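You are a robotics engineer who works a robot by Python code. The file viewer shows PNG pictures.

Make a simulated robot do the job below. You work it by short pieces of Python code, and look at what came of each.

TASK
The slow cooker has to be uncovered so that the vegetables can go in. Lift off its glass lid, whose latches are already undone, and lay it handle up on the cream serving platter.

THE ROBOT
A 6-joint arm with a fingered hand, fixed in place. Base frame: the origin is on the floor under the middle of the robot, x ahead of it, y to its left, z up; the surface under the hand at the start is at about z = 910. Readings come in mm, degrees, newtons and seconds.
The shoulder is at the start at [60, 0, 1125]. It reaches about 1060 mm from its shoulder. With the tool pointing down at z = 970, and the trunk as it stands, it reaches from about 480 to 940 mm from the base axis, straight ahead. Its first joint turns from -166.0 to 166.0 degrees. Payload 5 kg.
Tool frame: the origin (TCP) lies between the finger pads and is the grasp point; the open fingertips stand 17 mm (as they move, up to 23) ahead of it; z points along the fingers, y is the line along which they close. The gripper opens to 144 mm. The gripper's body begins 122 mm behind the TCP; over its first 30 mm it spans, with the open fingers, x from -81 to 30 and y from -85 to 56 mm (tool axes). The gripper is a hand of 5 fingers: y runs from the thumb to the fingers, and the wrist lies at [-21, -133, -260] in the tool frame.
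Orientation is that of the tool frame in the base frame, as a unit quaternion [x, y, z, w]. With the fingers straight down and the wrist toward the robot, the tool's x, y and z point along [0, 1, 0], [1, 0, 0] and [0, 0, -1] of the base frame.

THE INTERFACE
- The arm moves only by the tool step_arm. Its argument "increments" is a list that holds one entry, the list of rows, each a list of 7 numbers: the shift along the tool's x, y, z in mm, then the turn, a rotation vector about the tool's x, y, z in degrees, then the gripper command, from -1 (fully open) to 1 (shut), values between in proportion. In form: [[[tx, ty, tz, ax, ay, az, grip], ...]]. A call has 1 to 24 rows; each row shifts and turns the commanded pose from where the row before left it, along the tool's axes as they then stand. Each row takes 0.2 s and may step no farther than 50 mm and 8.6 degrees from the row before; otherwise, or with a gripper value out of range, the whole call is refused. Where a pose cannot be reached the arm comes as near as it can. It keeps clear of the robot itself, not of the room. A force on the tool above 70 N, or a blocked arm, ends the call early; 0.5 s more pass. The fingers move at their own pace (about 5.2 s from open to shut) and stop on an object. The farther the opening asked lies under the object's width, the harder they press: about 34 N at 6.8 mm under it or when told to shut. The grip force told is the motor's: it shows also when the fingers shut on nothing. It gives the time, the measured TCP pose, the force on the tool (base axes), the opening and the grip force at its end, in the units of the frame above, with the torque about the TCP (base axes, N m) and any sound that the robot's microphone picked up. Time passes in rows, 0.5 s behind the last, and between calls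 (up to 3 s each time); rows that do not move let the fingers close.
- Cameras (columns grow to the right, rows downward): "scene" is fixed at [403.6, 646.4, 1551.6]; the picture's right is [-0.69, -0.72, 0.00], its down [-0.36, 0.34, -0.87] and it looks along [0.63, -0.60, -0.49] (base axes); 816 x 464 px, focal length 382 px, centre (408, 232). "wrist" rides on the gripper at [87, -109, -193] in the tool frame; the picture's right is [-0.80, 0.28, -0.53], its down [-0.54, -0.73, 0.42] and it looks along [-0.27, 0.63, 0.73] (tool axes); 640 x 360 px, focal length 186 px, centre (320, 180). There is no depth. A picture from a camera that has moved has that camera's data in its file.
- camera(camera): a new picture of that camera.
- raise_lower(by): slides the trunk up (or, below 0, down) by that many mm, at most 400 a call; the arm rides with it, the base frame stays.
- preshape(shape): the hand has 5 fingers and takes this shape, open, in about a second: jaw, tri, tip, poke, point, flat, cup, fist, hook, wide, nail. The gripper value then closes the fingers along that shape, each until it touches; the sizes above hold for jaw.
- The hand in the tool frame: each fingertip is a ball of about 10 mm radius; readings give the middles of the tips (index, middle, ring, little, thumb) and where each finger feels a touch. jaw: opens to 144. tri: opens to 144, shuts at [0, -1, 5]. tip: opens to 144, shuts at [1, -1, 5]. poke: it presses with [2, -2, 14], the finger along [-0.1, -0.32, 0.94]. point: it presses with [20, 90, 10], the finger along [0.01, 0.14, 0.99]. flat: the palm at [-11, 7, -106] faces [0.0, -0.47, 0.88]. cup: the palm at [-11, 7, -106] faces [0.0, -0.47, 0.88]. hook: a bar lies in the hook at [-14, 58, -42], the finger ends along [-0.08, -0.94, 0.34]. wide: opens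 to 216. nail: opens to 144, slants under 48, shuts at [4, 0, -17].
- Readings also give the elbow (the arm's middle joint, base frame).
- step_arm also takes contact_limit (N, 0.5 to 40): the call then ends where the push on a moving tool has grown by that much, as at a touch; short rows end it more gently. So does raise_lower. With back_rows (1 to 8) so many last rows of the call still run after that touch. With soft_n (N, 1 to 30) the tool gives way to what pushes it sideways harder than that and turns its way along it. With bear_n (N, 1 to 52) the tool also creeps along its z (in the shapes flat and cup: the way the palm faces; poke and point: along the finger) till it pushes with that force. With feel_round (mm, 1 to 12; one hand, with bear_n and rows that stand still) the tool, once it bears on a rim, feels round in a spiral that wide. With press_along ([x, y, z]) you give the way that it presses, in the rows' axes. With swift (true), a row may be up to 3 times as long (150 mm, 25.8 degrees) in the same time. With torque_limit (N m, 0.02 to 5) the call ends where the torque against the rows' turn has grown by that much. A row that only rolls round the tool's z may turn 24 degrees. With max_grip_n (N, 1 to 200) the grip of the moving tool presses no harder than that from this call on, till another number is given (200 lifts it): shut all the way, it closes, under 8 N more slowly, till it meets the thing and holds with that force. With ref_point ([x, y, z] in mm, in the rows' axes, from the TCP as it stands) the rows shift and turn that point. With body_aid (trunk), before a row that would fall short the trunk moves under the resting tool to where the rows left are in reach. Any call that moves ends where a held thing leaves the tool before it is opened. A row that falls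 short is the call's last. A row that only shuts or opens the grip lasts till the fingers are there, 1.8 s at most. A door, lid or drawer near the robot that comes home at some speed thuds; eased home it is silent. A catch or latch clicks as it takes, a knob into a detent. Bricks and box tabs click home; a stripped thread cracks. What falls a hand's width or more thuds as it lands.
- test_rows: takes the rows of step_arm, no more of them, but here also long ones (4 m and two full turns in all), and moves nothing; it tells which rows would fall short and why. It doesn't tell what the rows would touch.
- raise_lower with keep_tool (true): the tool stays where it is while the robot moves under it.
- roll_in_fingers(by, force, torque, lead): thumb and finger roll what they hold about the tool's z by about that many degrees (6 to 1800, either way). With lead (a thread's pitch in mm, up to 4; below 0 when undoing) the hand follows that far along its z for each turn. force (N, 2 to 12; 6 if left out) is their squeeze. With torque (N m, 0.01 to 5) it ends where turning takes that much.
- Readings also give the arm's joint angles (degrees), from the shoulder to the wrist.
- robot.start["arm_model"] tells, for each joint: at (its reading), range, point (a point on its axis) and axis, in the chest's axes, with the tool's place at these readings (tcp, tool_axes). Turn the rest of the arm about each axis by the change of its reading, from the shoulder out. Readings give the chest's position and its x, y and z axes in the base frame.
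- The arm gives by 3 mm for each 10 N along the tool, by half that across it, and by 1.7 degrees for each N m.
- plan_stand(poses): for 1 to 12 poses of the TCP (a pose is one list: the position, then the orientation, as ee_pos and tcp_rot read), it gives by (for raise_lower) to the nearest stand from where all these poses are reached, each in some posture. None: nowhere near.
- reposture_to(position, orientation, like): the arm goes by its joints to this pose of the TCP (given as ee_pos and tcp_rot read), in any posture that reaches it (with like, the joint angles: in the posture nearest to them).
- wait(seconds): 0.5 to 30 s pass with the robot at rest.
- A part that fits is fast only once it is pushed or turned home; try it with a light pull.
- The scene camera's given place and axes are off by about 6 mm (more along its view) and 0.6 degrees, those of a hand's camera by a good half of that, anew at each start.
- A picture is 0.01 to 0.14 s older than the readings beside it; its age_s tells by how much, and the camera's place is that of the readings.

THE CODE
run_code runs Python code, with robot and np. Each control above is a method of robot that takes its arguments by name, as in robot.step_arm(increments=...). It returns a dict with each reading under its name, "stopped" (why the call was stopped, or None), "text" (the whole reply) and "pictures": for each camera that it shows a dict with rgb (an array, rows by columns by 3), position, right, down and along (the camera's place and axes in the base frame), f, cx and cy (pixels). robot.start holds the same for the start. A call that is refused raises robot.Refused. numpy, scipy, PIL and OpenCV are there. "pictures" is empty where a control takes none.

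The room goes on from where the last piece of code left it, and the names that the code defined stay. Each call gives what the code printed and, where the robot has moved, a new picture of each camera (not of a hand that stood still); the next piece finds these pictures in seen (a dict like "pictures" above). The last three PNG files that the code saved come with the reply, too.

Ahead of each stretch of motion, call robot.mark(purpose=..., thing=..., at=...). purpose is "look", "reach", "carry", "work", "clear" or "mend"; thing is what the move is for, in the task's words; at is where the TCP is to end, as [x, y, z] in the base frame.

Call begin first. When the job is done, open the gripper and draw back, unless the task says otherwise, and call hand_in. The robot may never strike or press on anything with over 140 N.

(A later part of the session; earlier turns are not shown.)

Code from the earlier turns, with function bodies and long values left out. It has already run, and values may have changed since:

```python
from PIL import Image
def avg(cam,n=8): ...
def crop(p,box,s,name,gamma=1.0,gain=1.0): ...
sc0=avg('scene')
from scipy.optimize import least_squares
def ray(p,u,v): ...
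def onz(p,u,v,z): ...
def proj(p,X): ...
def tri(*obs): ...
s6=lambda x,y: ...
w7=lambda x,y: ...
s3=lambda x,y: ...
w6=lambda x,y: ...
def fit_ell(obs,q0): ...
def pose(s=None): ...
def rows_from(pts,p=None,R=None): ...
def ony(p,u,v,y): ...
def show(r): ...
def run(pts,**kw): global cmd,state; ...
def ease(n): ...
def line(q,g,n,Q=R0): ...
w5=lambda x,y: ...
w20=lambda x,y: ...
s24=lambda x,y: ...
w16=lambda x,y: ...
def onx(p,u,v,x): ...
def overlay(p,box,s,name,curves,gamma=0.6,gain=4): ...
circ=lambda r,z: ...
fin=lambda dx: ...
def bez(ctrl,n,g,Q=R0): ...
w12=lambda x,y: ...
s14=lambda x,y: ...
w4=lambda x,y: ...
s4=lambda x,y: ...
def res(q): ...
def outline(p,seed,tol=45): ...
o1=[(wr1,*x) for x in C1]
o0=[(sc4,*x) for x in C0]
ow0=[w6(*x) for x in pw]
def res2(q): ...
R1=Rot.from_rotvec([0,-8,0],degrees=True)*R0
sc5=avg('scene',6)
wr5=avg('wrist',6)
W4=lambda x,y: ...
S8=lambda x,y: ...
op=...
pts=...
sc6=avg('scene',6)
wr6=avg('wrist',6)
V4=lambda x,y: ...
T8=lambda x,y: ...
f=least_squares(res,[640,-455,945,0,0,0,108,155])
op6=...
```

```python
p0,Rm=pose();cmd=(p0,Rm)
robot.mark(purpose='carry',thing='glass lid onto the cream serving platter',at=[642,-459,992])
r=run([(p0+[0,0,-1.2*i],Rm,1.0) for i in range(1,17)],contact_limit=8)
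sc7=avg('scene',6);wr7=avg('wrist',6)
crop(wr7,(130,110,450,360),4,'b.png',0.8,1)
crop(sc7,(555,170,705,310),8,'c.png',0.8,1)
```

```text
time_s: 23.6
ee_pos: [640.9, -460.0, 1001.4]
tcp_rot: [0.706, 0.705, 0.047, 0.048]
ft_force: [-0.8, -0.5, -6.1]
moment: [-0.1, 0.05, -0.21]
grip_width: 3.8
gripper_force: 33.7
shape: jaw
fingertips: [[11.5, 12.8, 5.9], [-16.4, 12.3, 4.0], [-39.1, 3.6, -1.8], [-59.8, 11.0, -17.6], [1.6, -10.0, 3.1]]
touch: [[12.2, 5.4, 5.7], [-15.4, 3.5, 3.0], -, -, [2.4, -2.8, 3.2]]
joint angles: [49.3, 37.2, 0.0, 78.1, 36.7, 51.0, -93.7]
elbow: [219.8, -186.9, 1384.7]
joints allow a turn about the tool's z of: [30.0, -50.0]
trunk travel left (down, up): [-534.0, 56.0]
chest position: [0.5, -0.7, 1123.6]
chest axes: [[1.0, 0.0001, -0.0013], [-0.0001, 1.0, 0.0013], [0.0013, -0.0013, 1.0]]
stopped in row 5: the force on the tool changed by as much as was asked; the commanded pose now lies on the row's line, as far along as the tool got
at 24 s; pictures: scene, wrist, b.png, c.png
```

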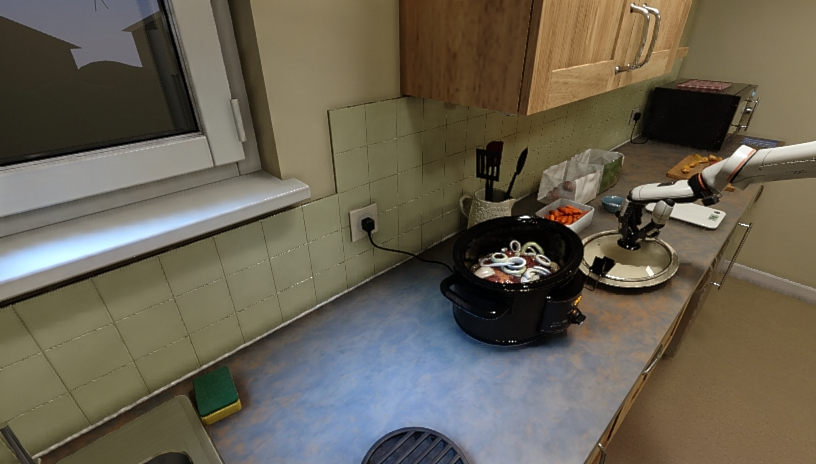

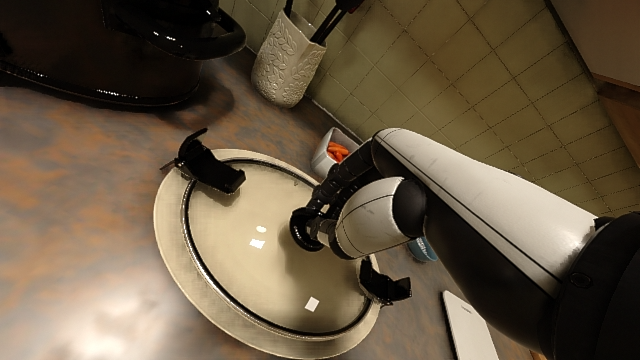

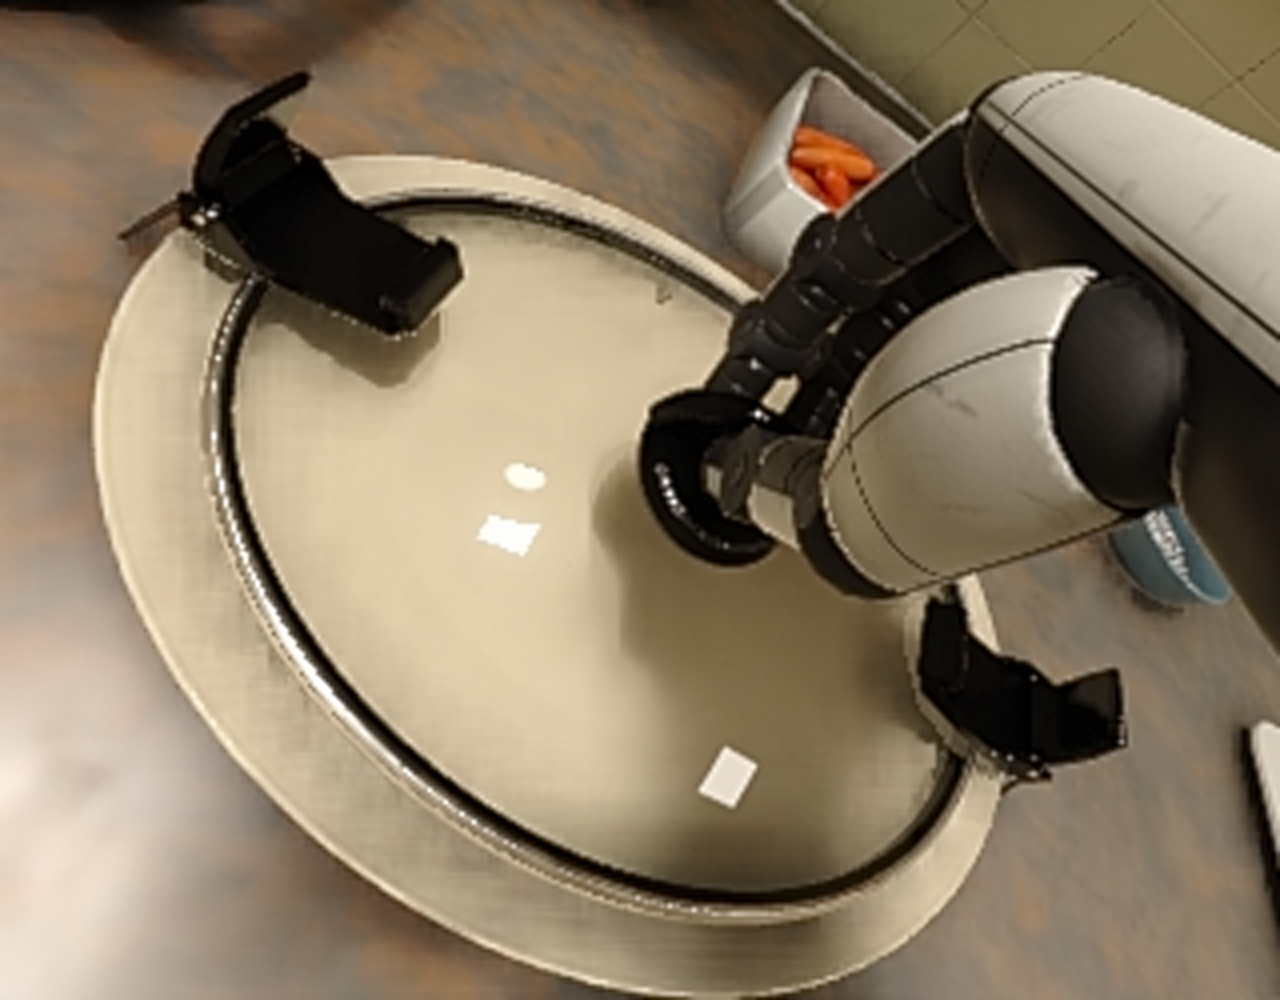

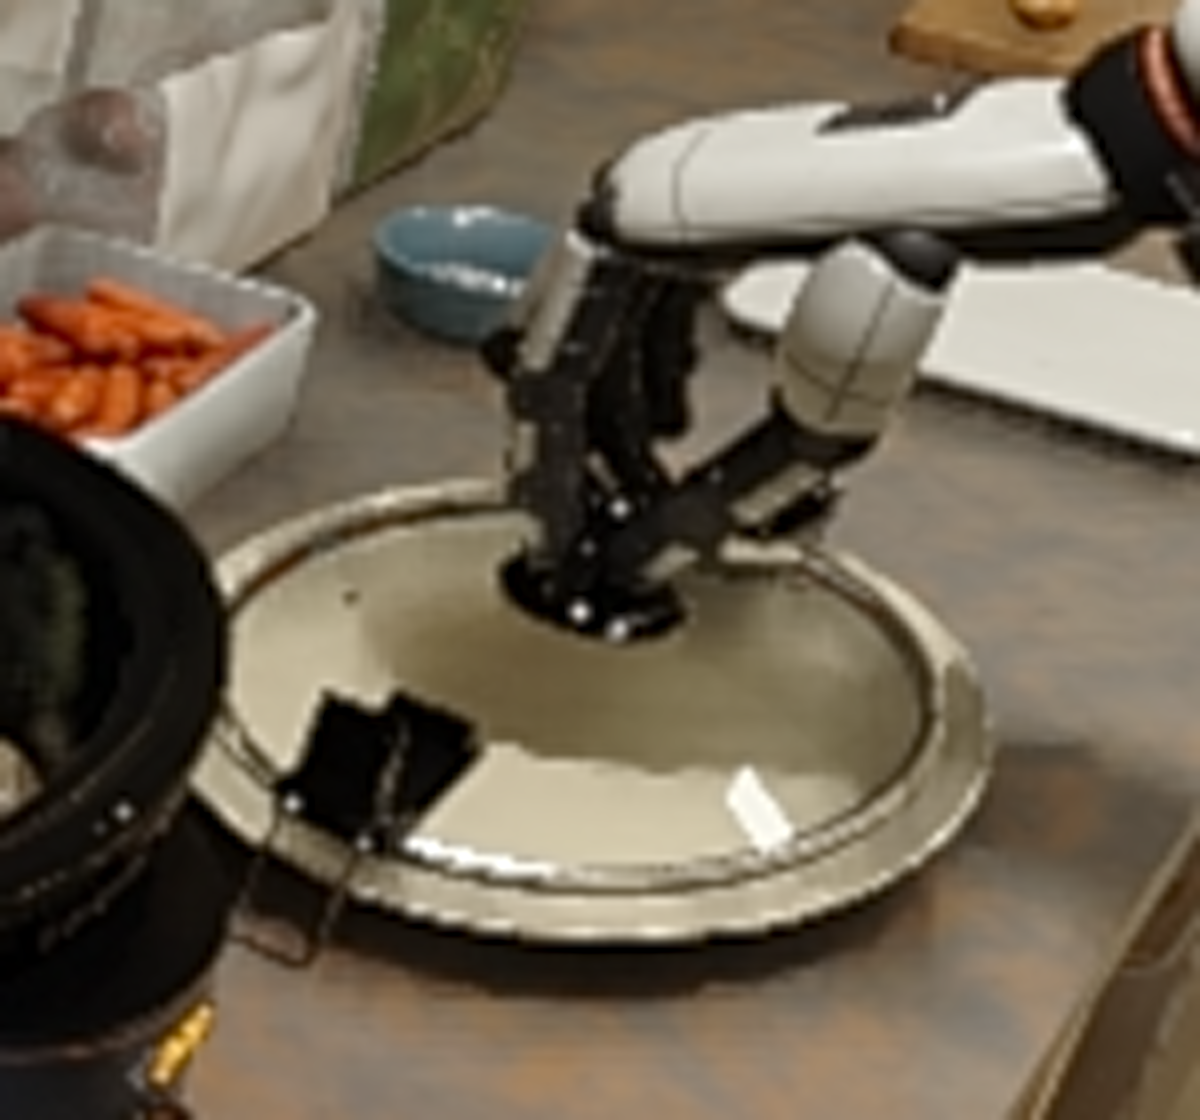

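```python
p0,Rm=pose();cmd=(p0,Rm)
robot.mark(purpose='carry',thing='glass lid onto the cream serving platter',at=[641,-460,998])
r=run([(p0+[0,0,-d_],Rm,1.0) for d_ in (1.2,2.4,3.2,3.2,3.2,3.2)])
sc8=avg('scene',8);wr8=avg('wrist',8)
crop(wr8,(130,110,450,360),4,'b.png',0.8,1)
crop(sc8,(555,170,705,310),8,'c.png',0.8,1)
crop(wr8,(145,120,265,260),8,'a.png',0.9,1)
```

```text
time_s: 25.3
ee_pos: [642.2, -461.8, 1001.4]
tcp_rot: [0.708, 0.703, 0.046, 0.049]
ft_force: [-0.3, -2.0, 0.3]
mean force: [-0.99, -0.46, -0.08]
moment: [-0.12, -0.02, -0.31]
grip_width: 3.3
gripper_force: 33.5
shape: jaw
fingertips: [[15.3, 12.1, 6.4], [-16.2, 11.3, 3.7], [-38.2, 4.1, -2.1], [-59.8, 11.0, -17.6], [3.3, -11.7, 4.0]]
touch: [[14.9, 6.1, 5.5], [-14.8, 3.9, 4.0], -, -, [3.3, -3.5, 3.1]]
joint angles: [49.2, 37.2, 0.0, 78.2, 37.0, 50.7, -93.7]
elbow: [219.8, -186.9, 1384.7]
joints allow a turn about the tool's z of: [30.0, -50.0]
trunk travel left (down, up): [-534.0, 56.0]
chest position: [0.2, -0.8, 1123.7]
chest axes: [[1.0, -0.0002, -0.001], [0.0002, 1.0, 0.0013], [0.001, -0.0013, 1.0]]
at 25 s; pictures: scene, wrist, b.png, c.png, a.png
```

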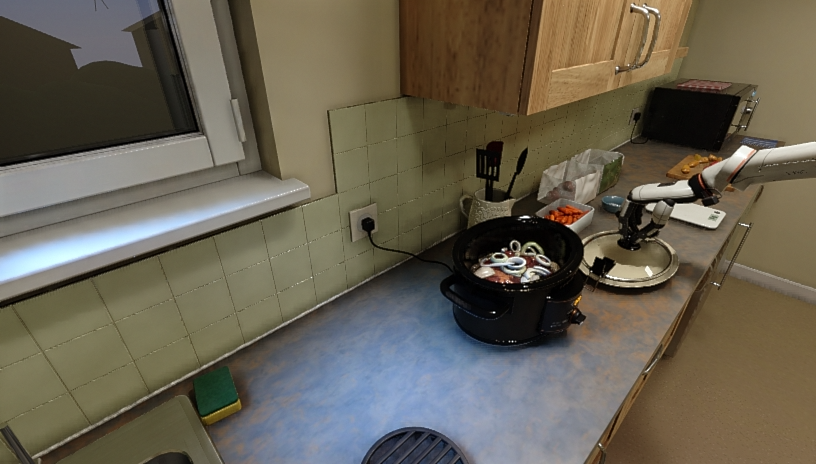

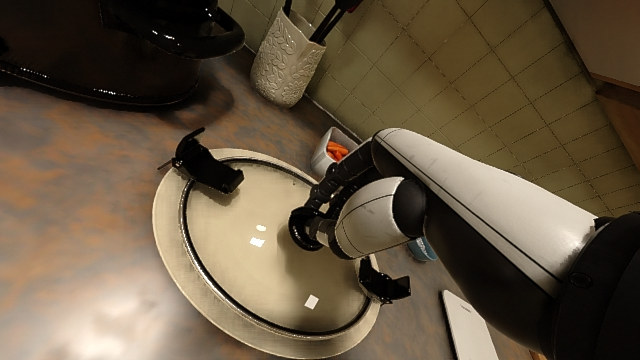

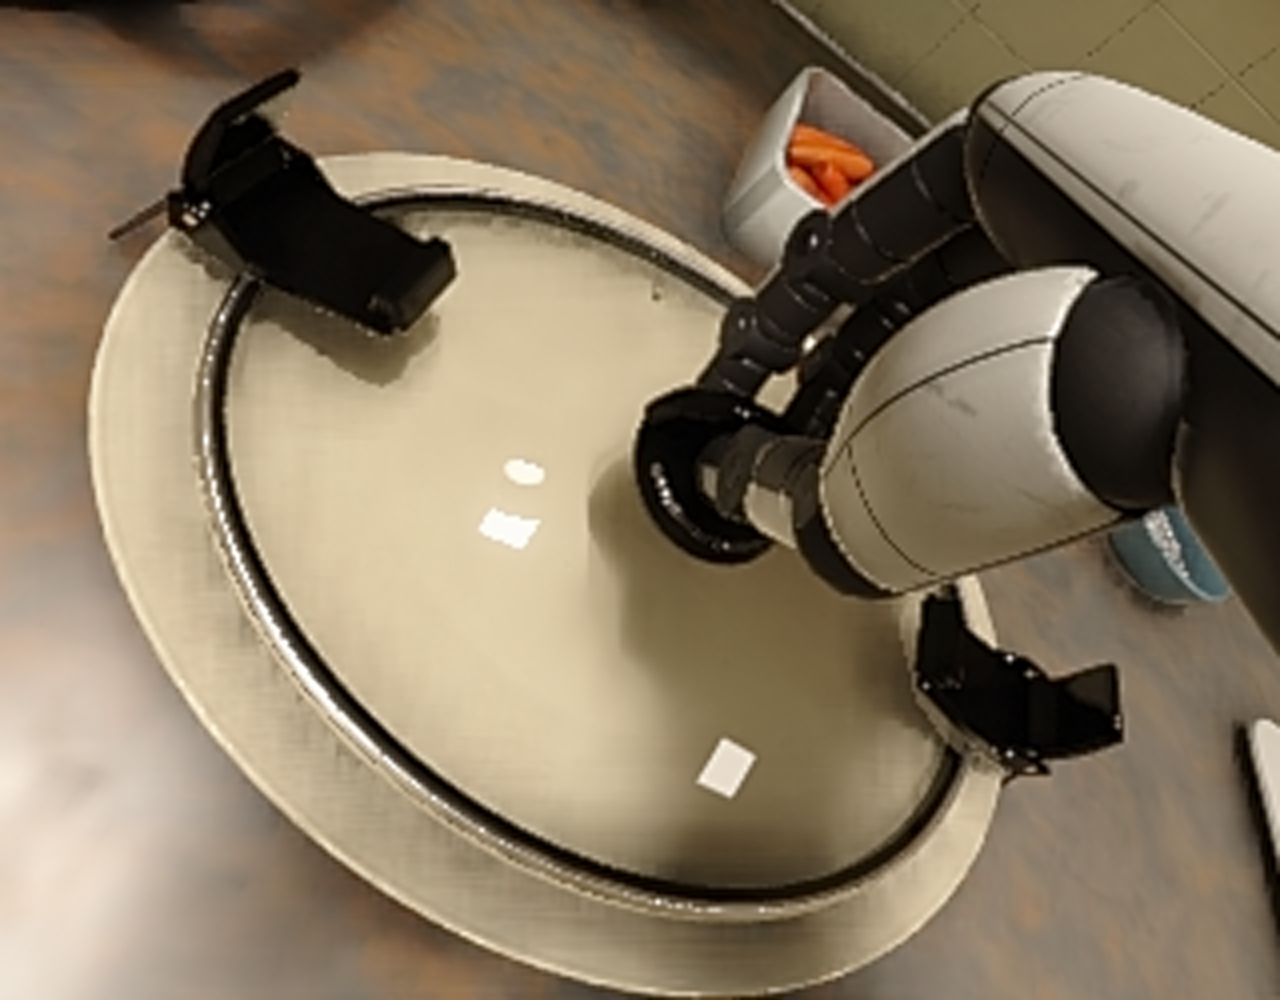

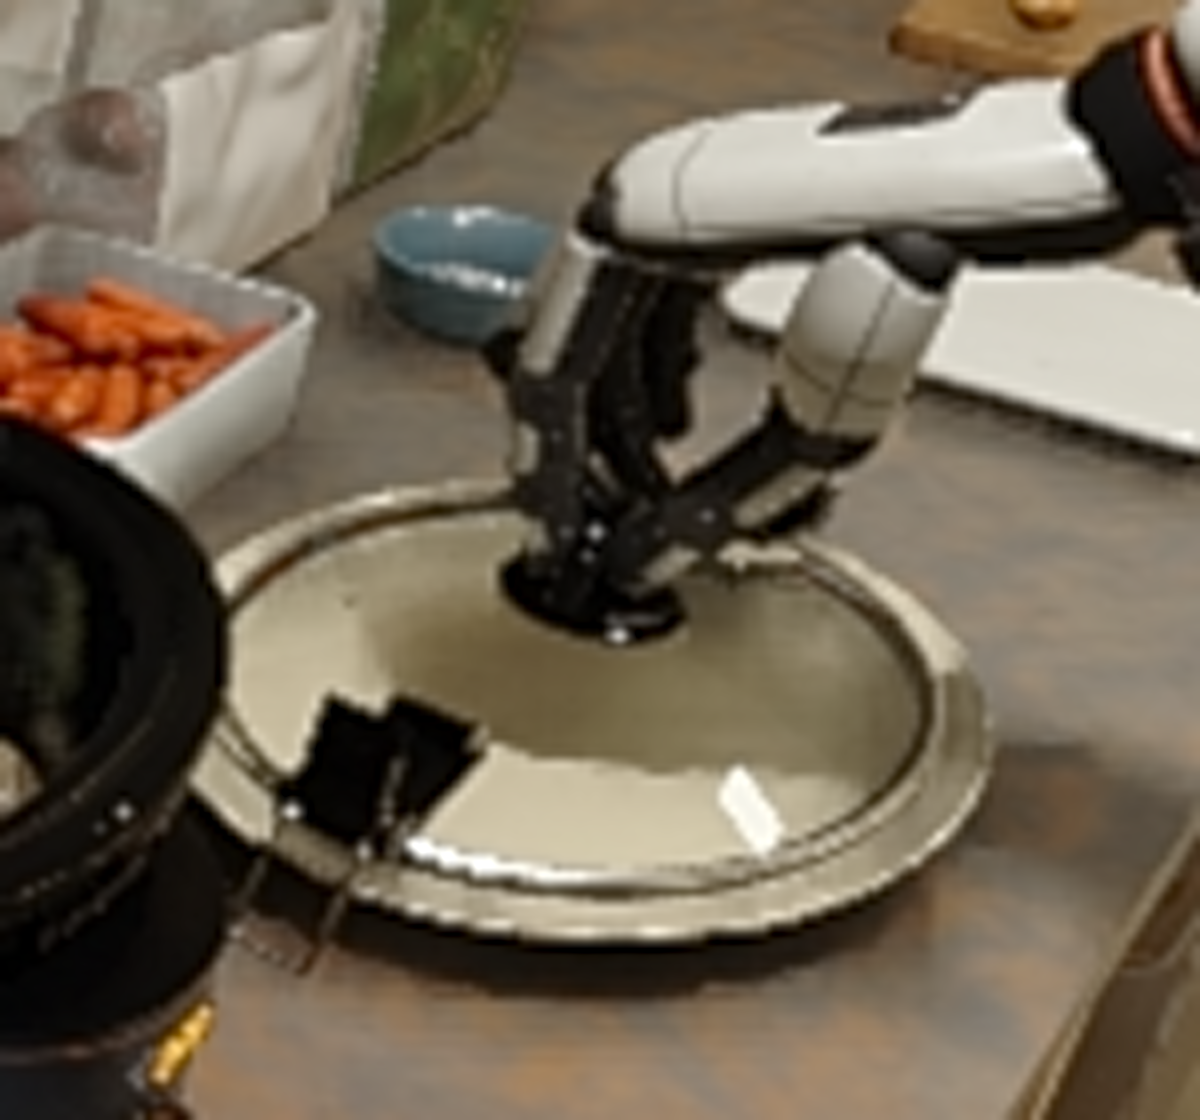

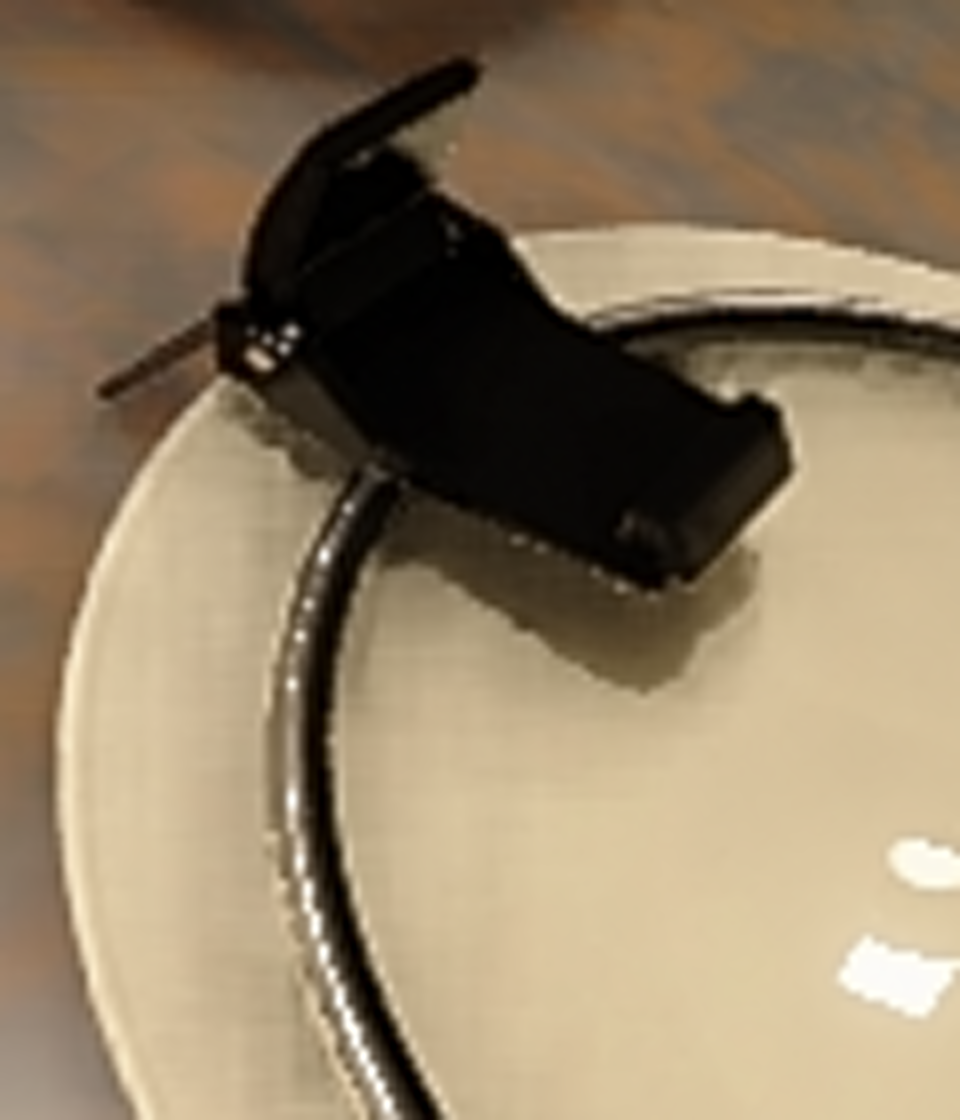

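```python
tgt=[590,-455,1150]
robot.mark(purpose='clear',thing='glass lid',at=tgt)
c0,Rc=cmd
r=run([(c0,Rc,-1.0)]*5+bez([c0+[0,0,90],tgt],14,-1.0,Rc)+[(tgt,Rc,-1.0)]*2)
sc9=avg('scene',8);wr9=avg('wrist',8)
crop(wr9,(150,140,430,360),4,'b.png',0.8,1)
crop(sc9,(555,190,705,310),8,'c.png',0.8,1)
```

```text
time_s: 33.0
ee_pos: [591.2, -454.0, 1148.6]
tcp_rot: [0.705, 0.706, 0.05, 0.048]
ft_force: [0.5, 0.4, 0.1]
mean force: [-0.11, -0.51, -0.09]
moment: [0.01, -0.01, -0.01]
grip_width: 137.6
gripper_force: 0.0
shape: jaw
fingertips: [[9.0, 80.3, 5.3], [-15.7, 82.7, 5.5], [-39.3, 83.4, 1.3], [-61.2, 80.5, -26.6], [-0.4, -83.0, 3.7]]
joint angles: [52.8, 25.5, 0.0, 75.3, 24.4, 66.5, -88.0]
elbow: [173.6, -148.3, 1427.7]
joints allow a turn about the tool's z of: [150.0, -50.0]
trunk travel left (down, up): [-534.0, 56.0]
chest position: [1.1, -1.4, 1124.6]
chest axes: [[1.0, 0.0, -0.0008], [0.0, 1.0, 0.001], [0.0008, -0.001, 1.0]]
at 37 s; pictures: scene, wrist, b.png, c.png
```

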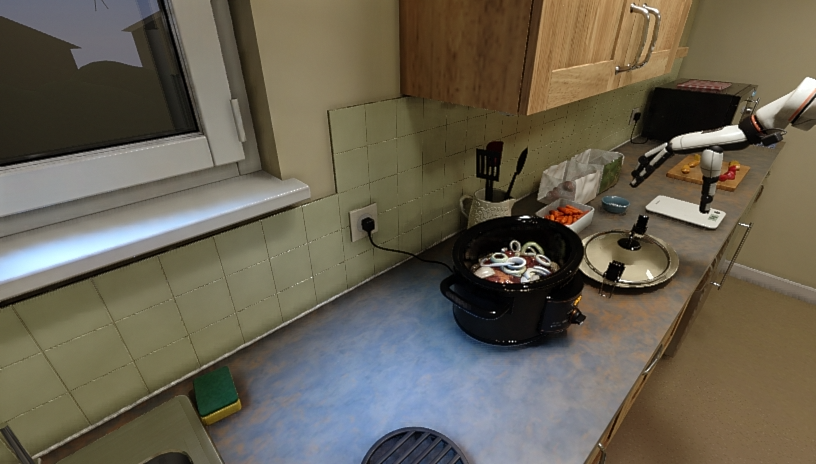

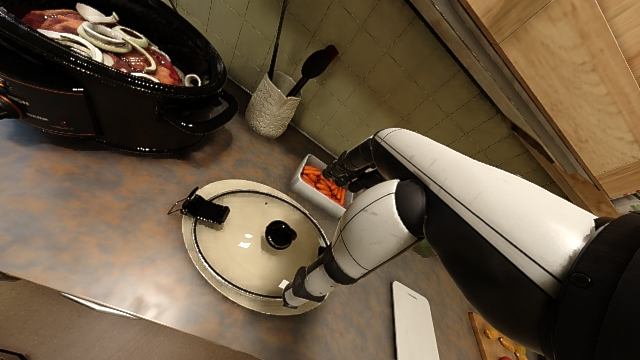

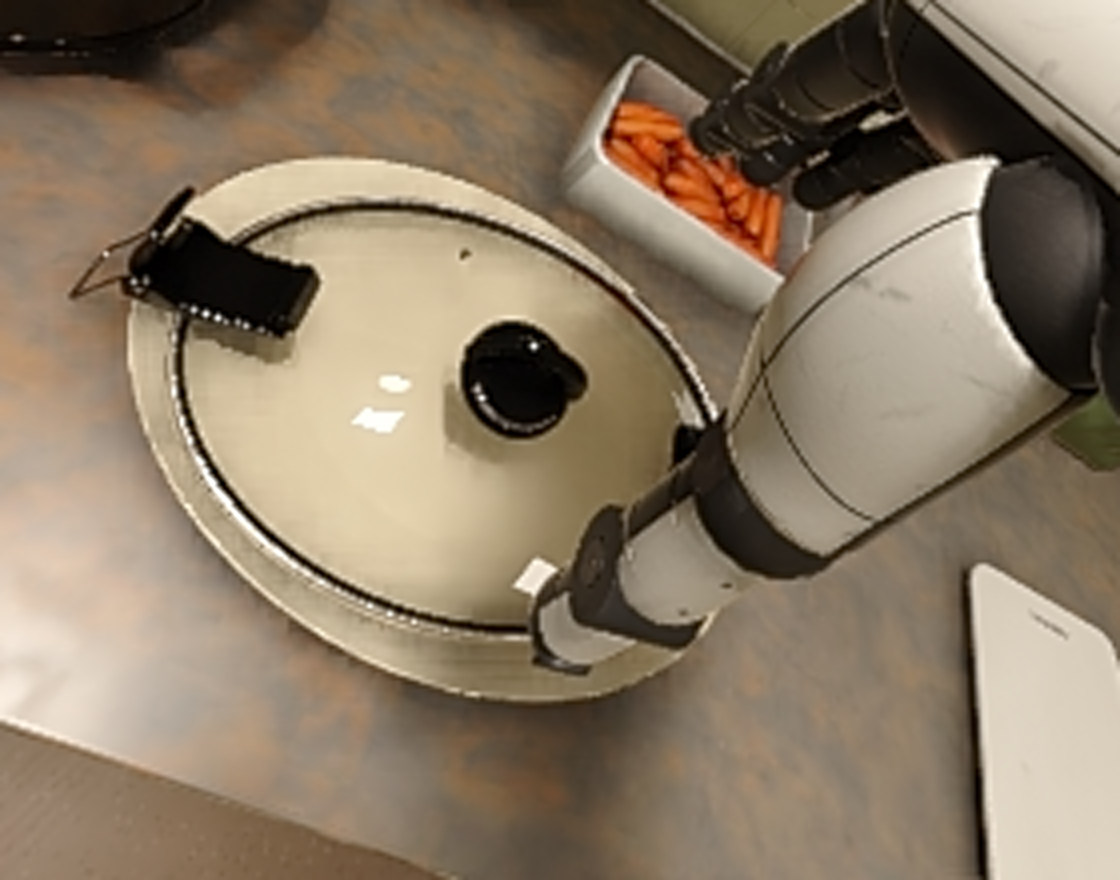

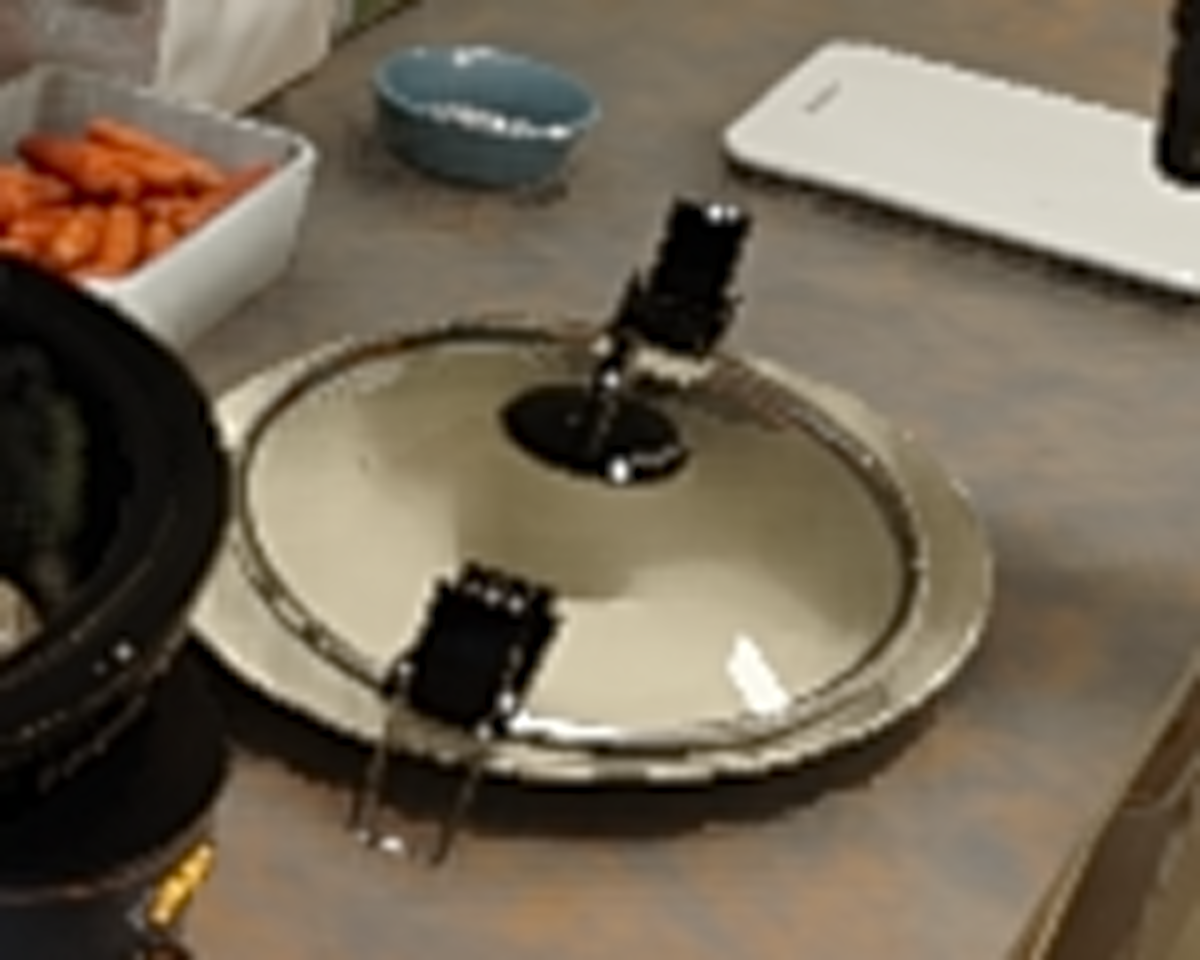

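```python
robot.wait(seconds=3)
sc10=avg('scene',8);wr10=avg('wrist',8)
crop(wr10,(150,140,430,360),4,'b.png',0.8,1)
crop(sc10,(555,190,705,310),8,'c.png',0.8,1)
U4=lambda x,y:(wr9,150+x/4,140+y/4)
Q8=lambda x,y:(sc9,555+x/8,190+y/8)
ow=[U4(*x) for x in [(250,235),(310,210),(380,204),(460,216),(540,245),(620,292),(680,360),(708,410),(178,350),(183,420),(215,490),(280,555),(360,600),(440,624),(520,632)]]
os_=[Q8(*x) for x in [(560,335),(470,330),(380,345),(300,390),(250,455),(243,520),(270,590),(330,648),(540,730),(620,742),(710,737),(800,708),(870,655),(910,580),(900,510),(850,445),(780,390)]]
f=least_squares(res,[640,-455,945,0,0,10,108,155]);print(f.x,f.fun)
op9=[U4(*x) for x in [(220,182),(280,161),(350,157),(430,172),(520,208),(600,262),(128,350),(145,440),(200,535),(280,615),(380,673),(480,698),(580,698),(660,672)]]
plat=fit_ell(op9+o0,[640,-460,940,130,185,0])
plat=fit_ell(op9+op6+o1,[640,-460,940,130,185,0])
print('loop',tri(Q8(437,860),U4(72,296)))
print(np.abs(wr10['rgb']-wr9['rgb'])[170:320,160:330].max(),np.abs(sc10['rgb']-sc9['rgb'])[210:300,575:685].max())
```

```text
[ 638.29 -462.02  945.43   -1.06    0.56    5.93  105.24  151.34] [ 0.12  1.16  0.79 -0.22 -0.47  2.23  0.24  1.03 -1.7  -0.87  0.34  0.13
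 -0.82 -1.84 -2.05 -4.31 -0.44  1.47 -0.61 -1.04 -1.04  0.12 -0.28 -0.97
  1.26  1.92  0.98 -0.29  0.91  1.55  0.4   1.78]
[ 638.4  -462.6   940.78  124.71  180.42   -0.08] -4.3990118182151345 [-0.1   0.5   0.6  -0.23 -0.36 -1.16 -1.74 -1.07 -0.73 -0.18 -0.28 -1.67
 -2.09 -1.49  1.57  1.25  0.02 -0.8  -0.37  0.32  1.72 -0.63 -0.33  0.26
  0.35 -0.67  0.39  1.02  2.07  1.07  0.4   0.27  1.57  0.99  1.7   0.17
 -0.95 -1.11 -1.8   0.44  0.67]
[ 639.29 -459.12  938.31  123.32  178.35   -0.11] -6.19997100125745 [-0.91 -0.53 -0.27 -0.38  0.99  1.99 -0.99  0.1   0.64  1.22  1.07 -0.26
 -0.33  0.99 -0.82  0.77  0.74  1.87  4.29 -1.27 -1.72 -1.45 -1.27 -1.05
 -0.19  0.15 -0.09 -0.62 -1.38 -1.16 -0.05  2.11  3.27  3.   -0.06 -0.32
 -0.64  0.1  -0.06  0.88  1.6   1.71  0.99  1.12  2.05  0.11 -2.61 -2.09
 -1.82 -0.96 -0.2  -0.89 -1.18 -1.35 -0.26 -0.33 -0.01 -1.79 -1.65 -1.28
 -0.57]
loop (array([ 602.3 , -270.34,  914.63]), [1.2, 1.2])
7.625 1.625
at 46 s; pictures: scene, wrist, b.png, c.png
```

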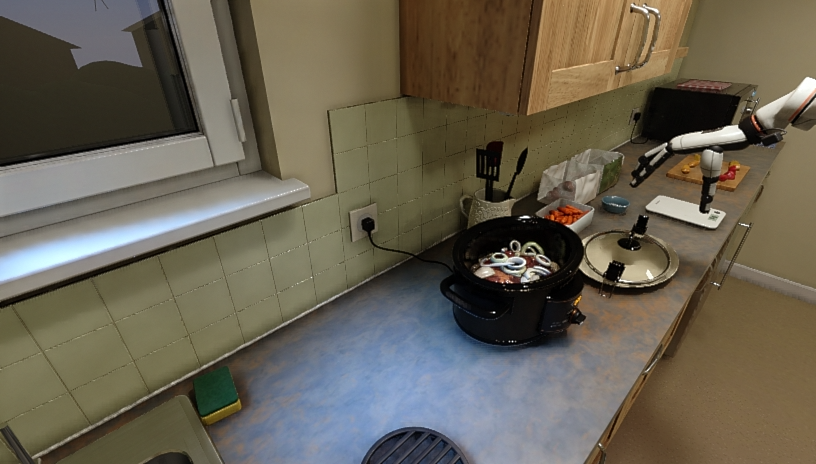

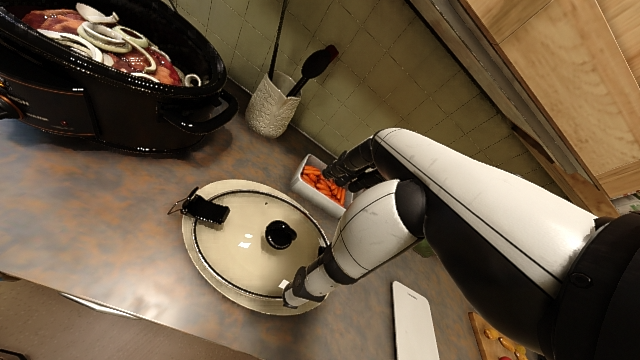

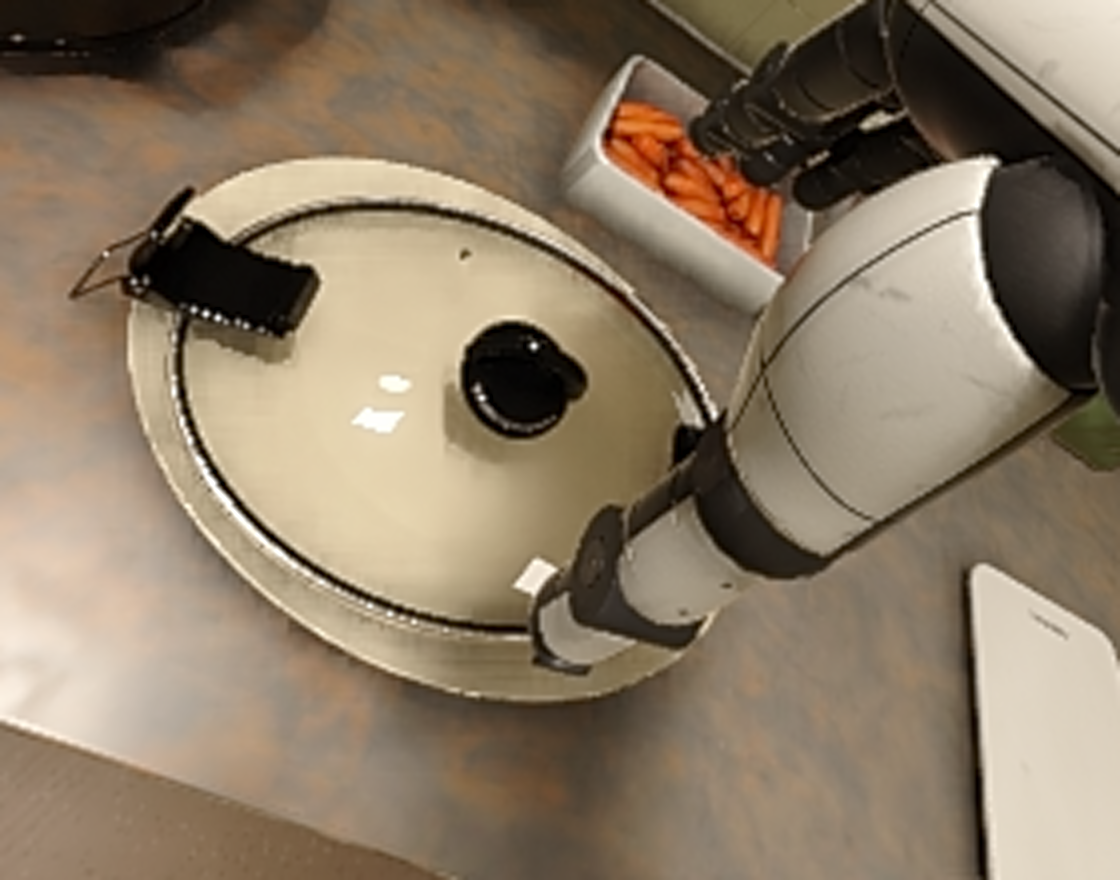

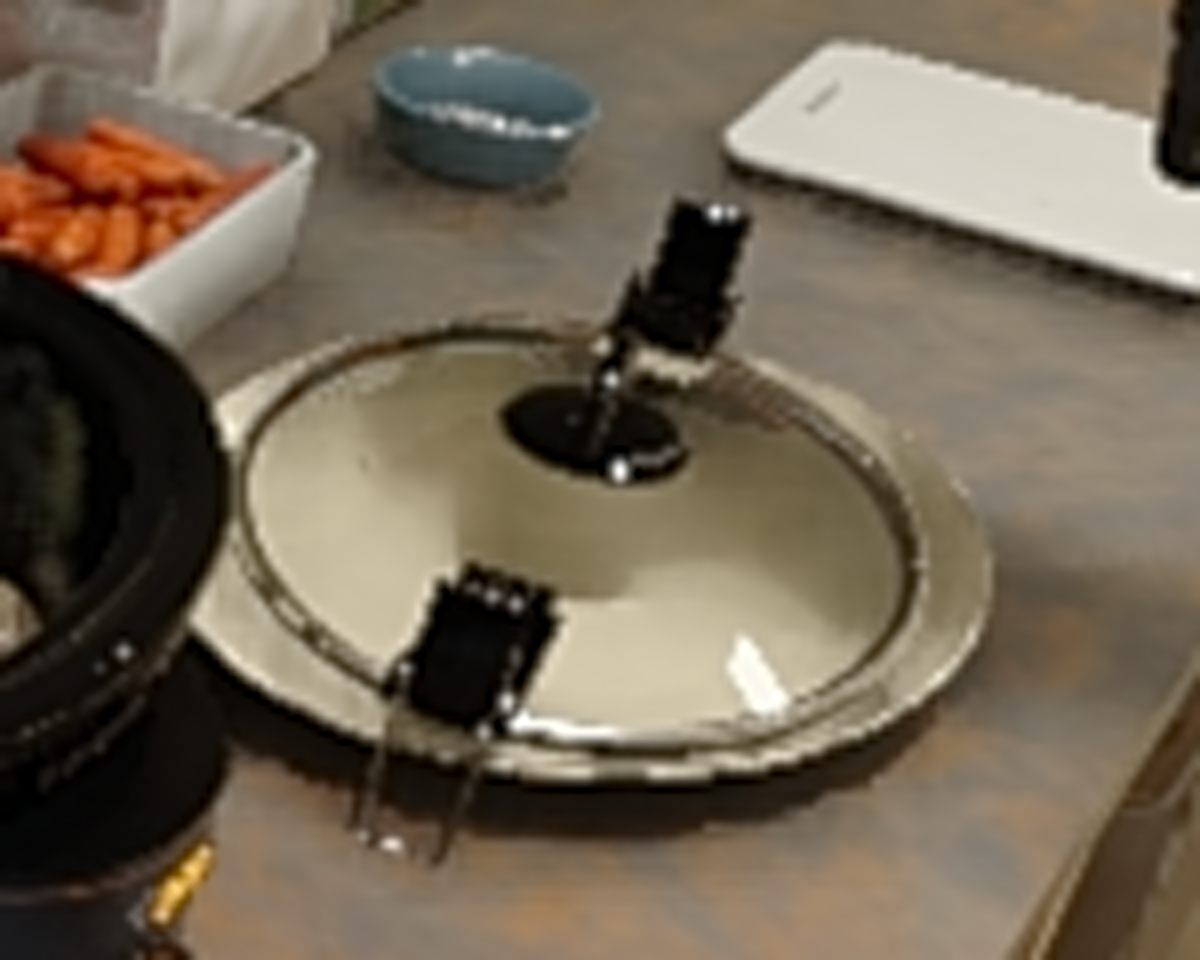

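```python
from scipy.ndimage import map_coordinates,gaussian_filter
def ortho(p,xs,ys,z):
    X,Y=np.meshgrid(xs,ys,indexing='ij');uv=proj(p,np.stack([X,Y,z+0*X],-1))-.5
    return np.stack([map_coordinates(p['rgb'][...,k],[uv[...,1],uv[...,0]],order=3) for k in range(3)],-1)
def feat(a):
    c=(a[...,0]-a[...,2])/(a.sum(-1));c=gaussian_filter(c,1)-gaussian_filter(c,10);return (c-c.mean())/c.std()
for xs,ys in ((np.arange(530,590,1.5),np.arange(-290,-200,1.5)),(np.arange(560,640,1.5),np.arange(-260,-210,1.5))):
    zs=np.arange(895,930,1.);cc=[(feat(ortho(sc10,xs,ys,z))*feat(ortho(wr10,xs,ys,z))).mean() for z in zs]
    print(zs[np.argmax(cc)],max(cc))
    cc=[(feat(ortho(wr8,xs,ys,z))*feat(ortho(wr10,xs,ys,z))).mean() for z in zs]
    print(' wrist-wrist',zs[np.argmax(cc)],max(cc))
crop(wr10,(160,180,220,235),18,'a.png',1,1.3)
crop(sc10,(590,265,640,305),22,'b.png',0.8,1.5)
```

```text
911.0 0.7286559852879394
code24:7: RuntimeWarning: invalid value encountered in divide
  c=(a[...,0]-a[...,2])/(a.sum(-1));c=gaussian_filter(c,1)-gaussian_filter(c,10);return (c-c.mean())/c.std()
 wrist-wrist 895.0 nan
911.0 0.8003402618788034
 wrist-wrist 913.0 0.9955100916512665
at 46 s; pictures: a.png, b.png
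```

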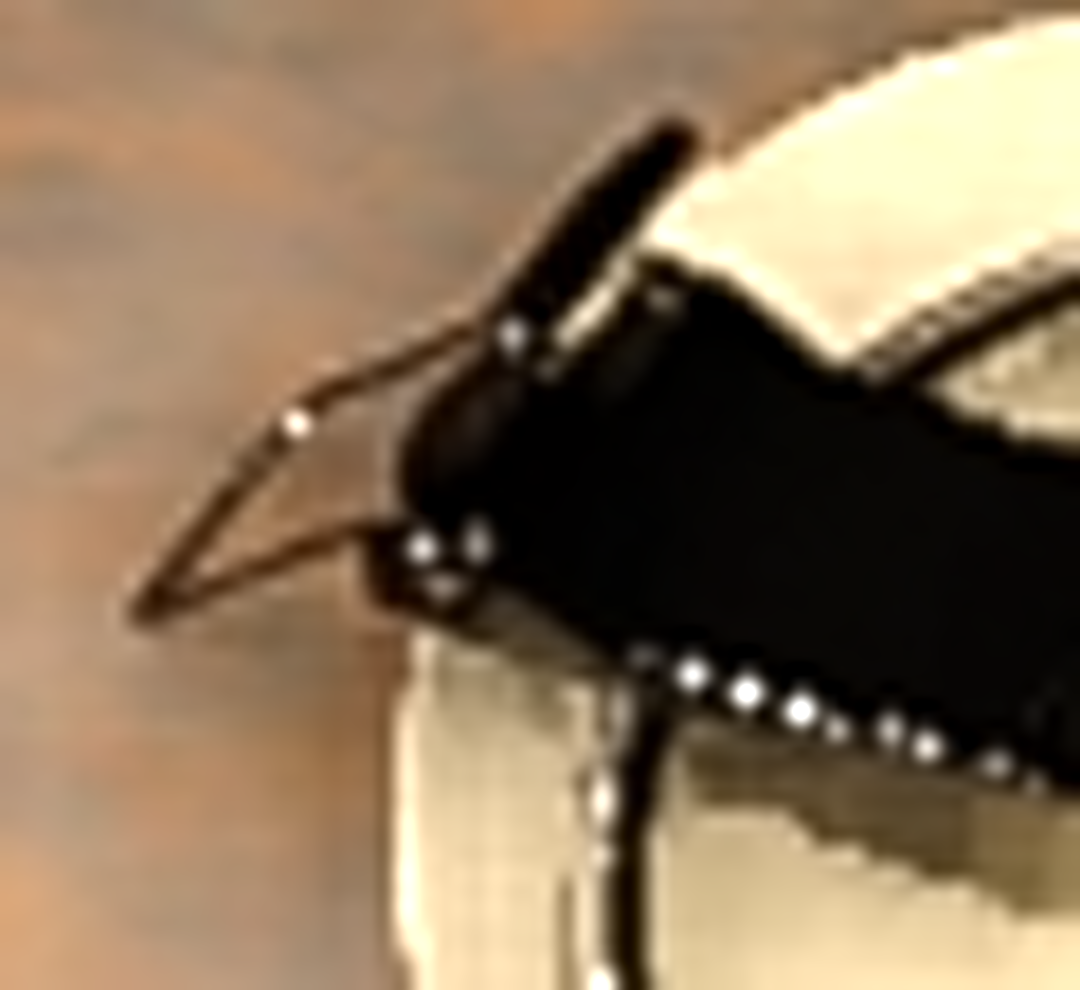

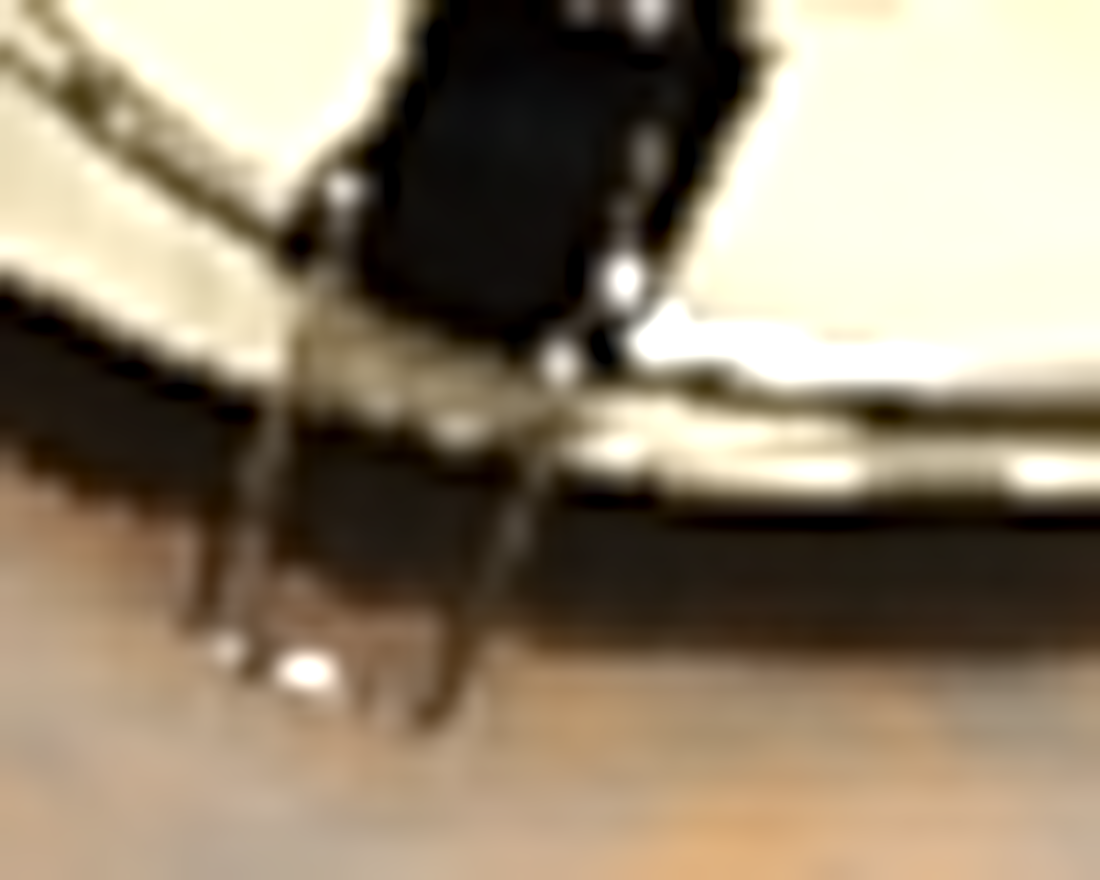

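```python
A=lambda x,y:(wr10,160+x/18,180+y/18);B=lambda x,y:(sc10,590+x/22,265+y/22)
print(tri(A(143,612),B(430,712)),tri(A(297,420),B(220,648)))
im=np.vstack([sc0['rgb'][120:370,400:800],sc10['rgb'][120:370,400:800]])
Image.fromarray(im.astype(np.uint8)).resize((960,1200),Image.BICUBIC).save('a.png')
```

```text
(array([ 602.38, -270.31,  914.86]), [1.0, 1.0]) (array([ 626.08, -267.21,  913.38]), [2.0, 2.0])
at 46 s; pictures: a.png
```

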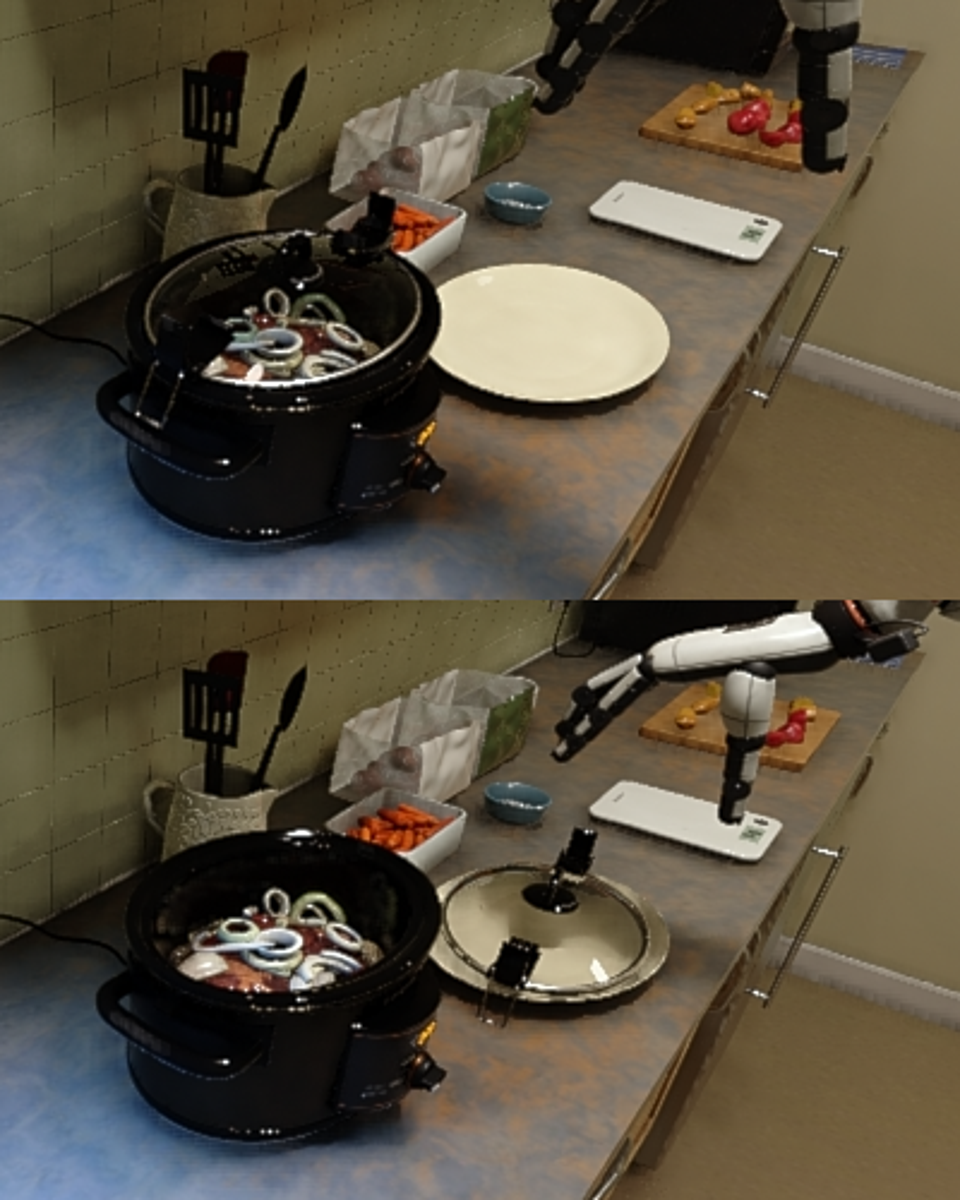

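Request:
hand_in()

```text
Handed in.
```

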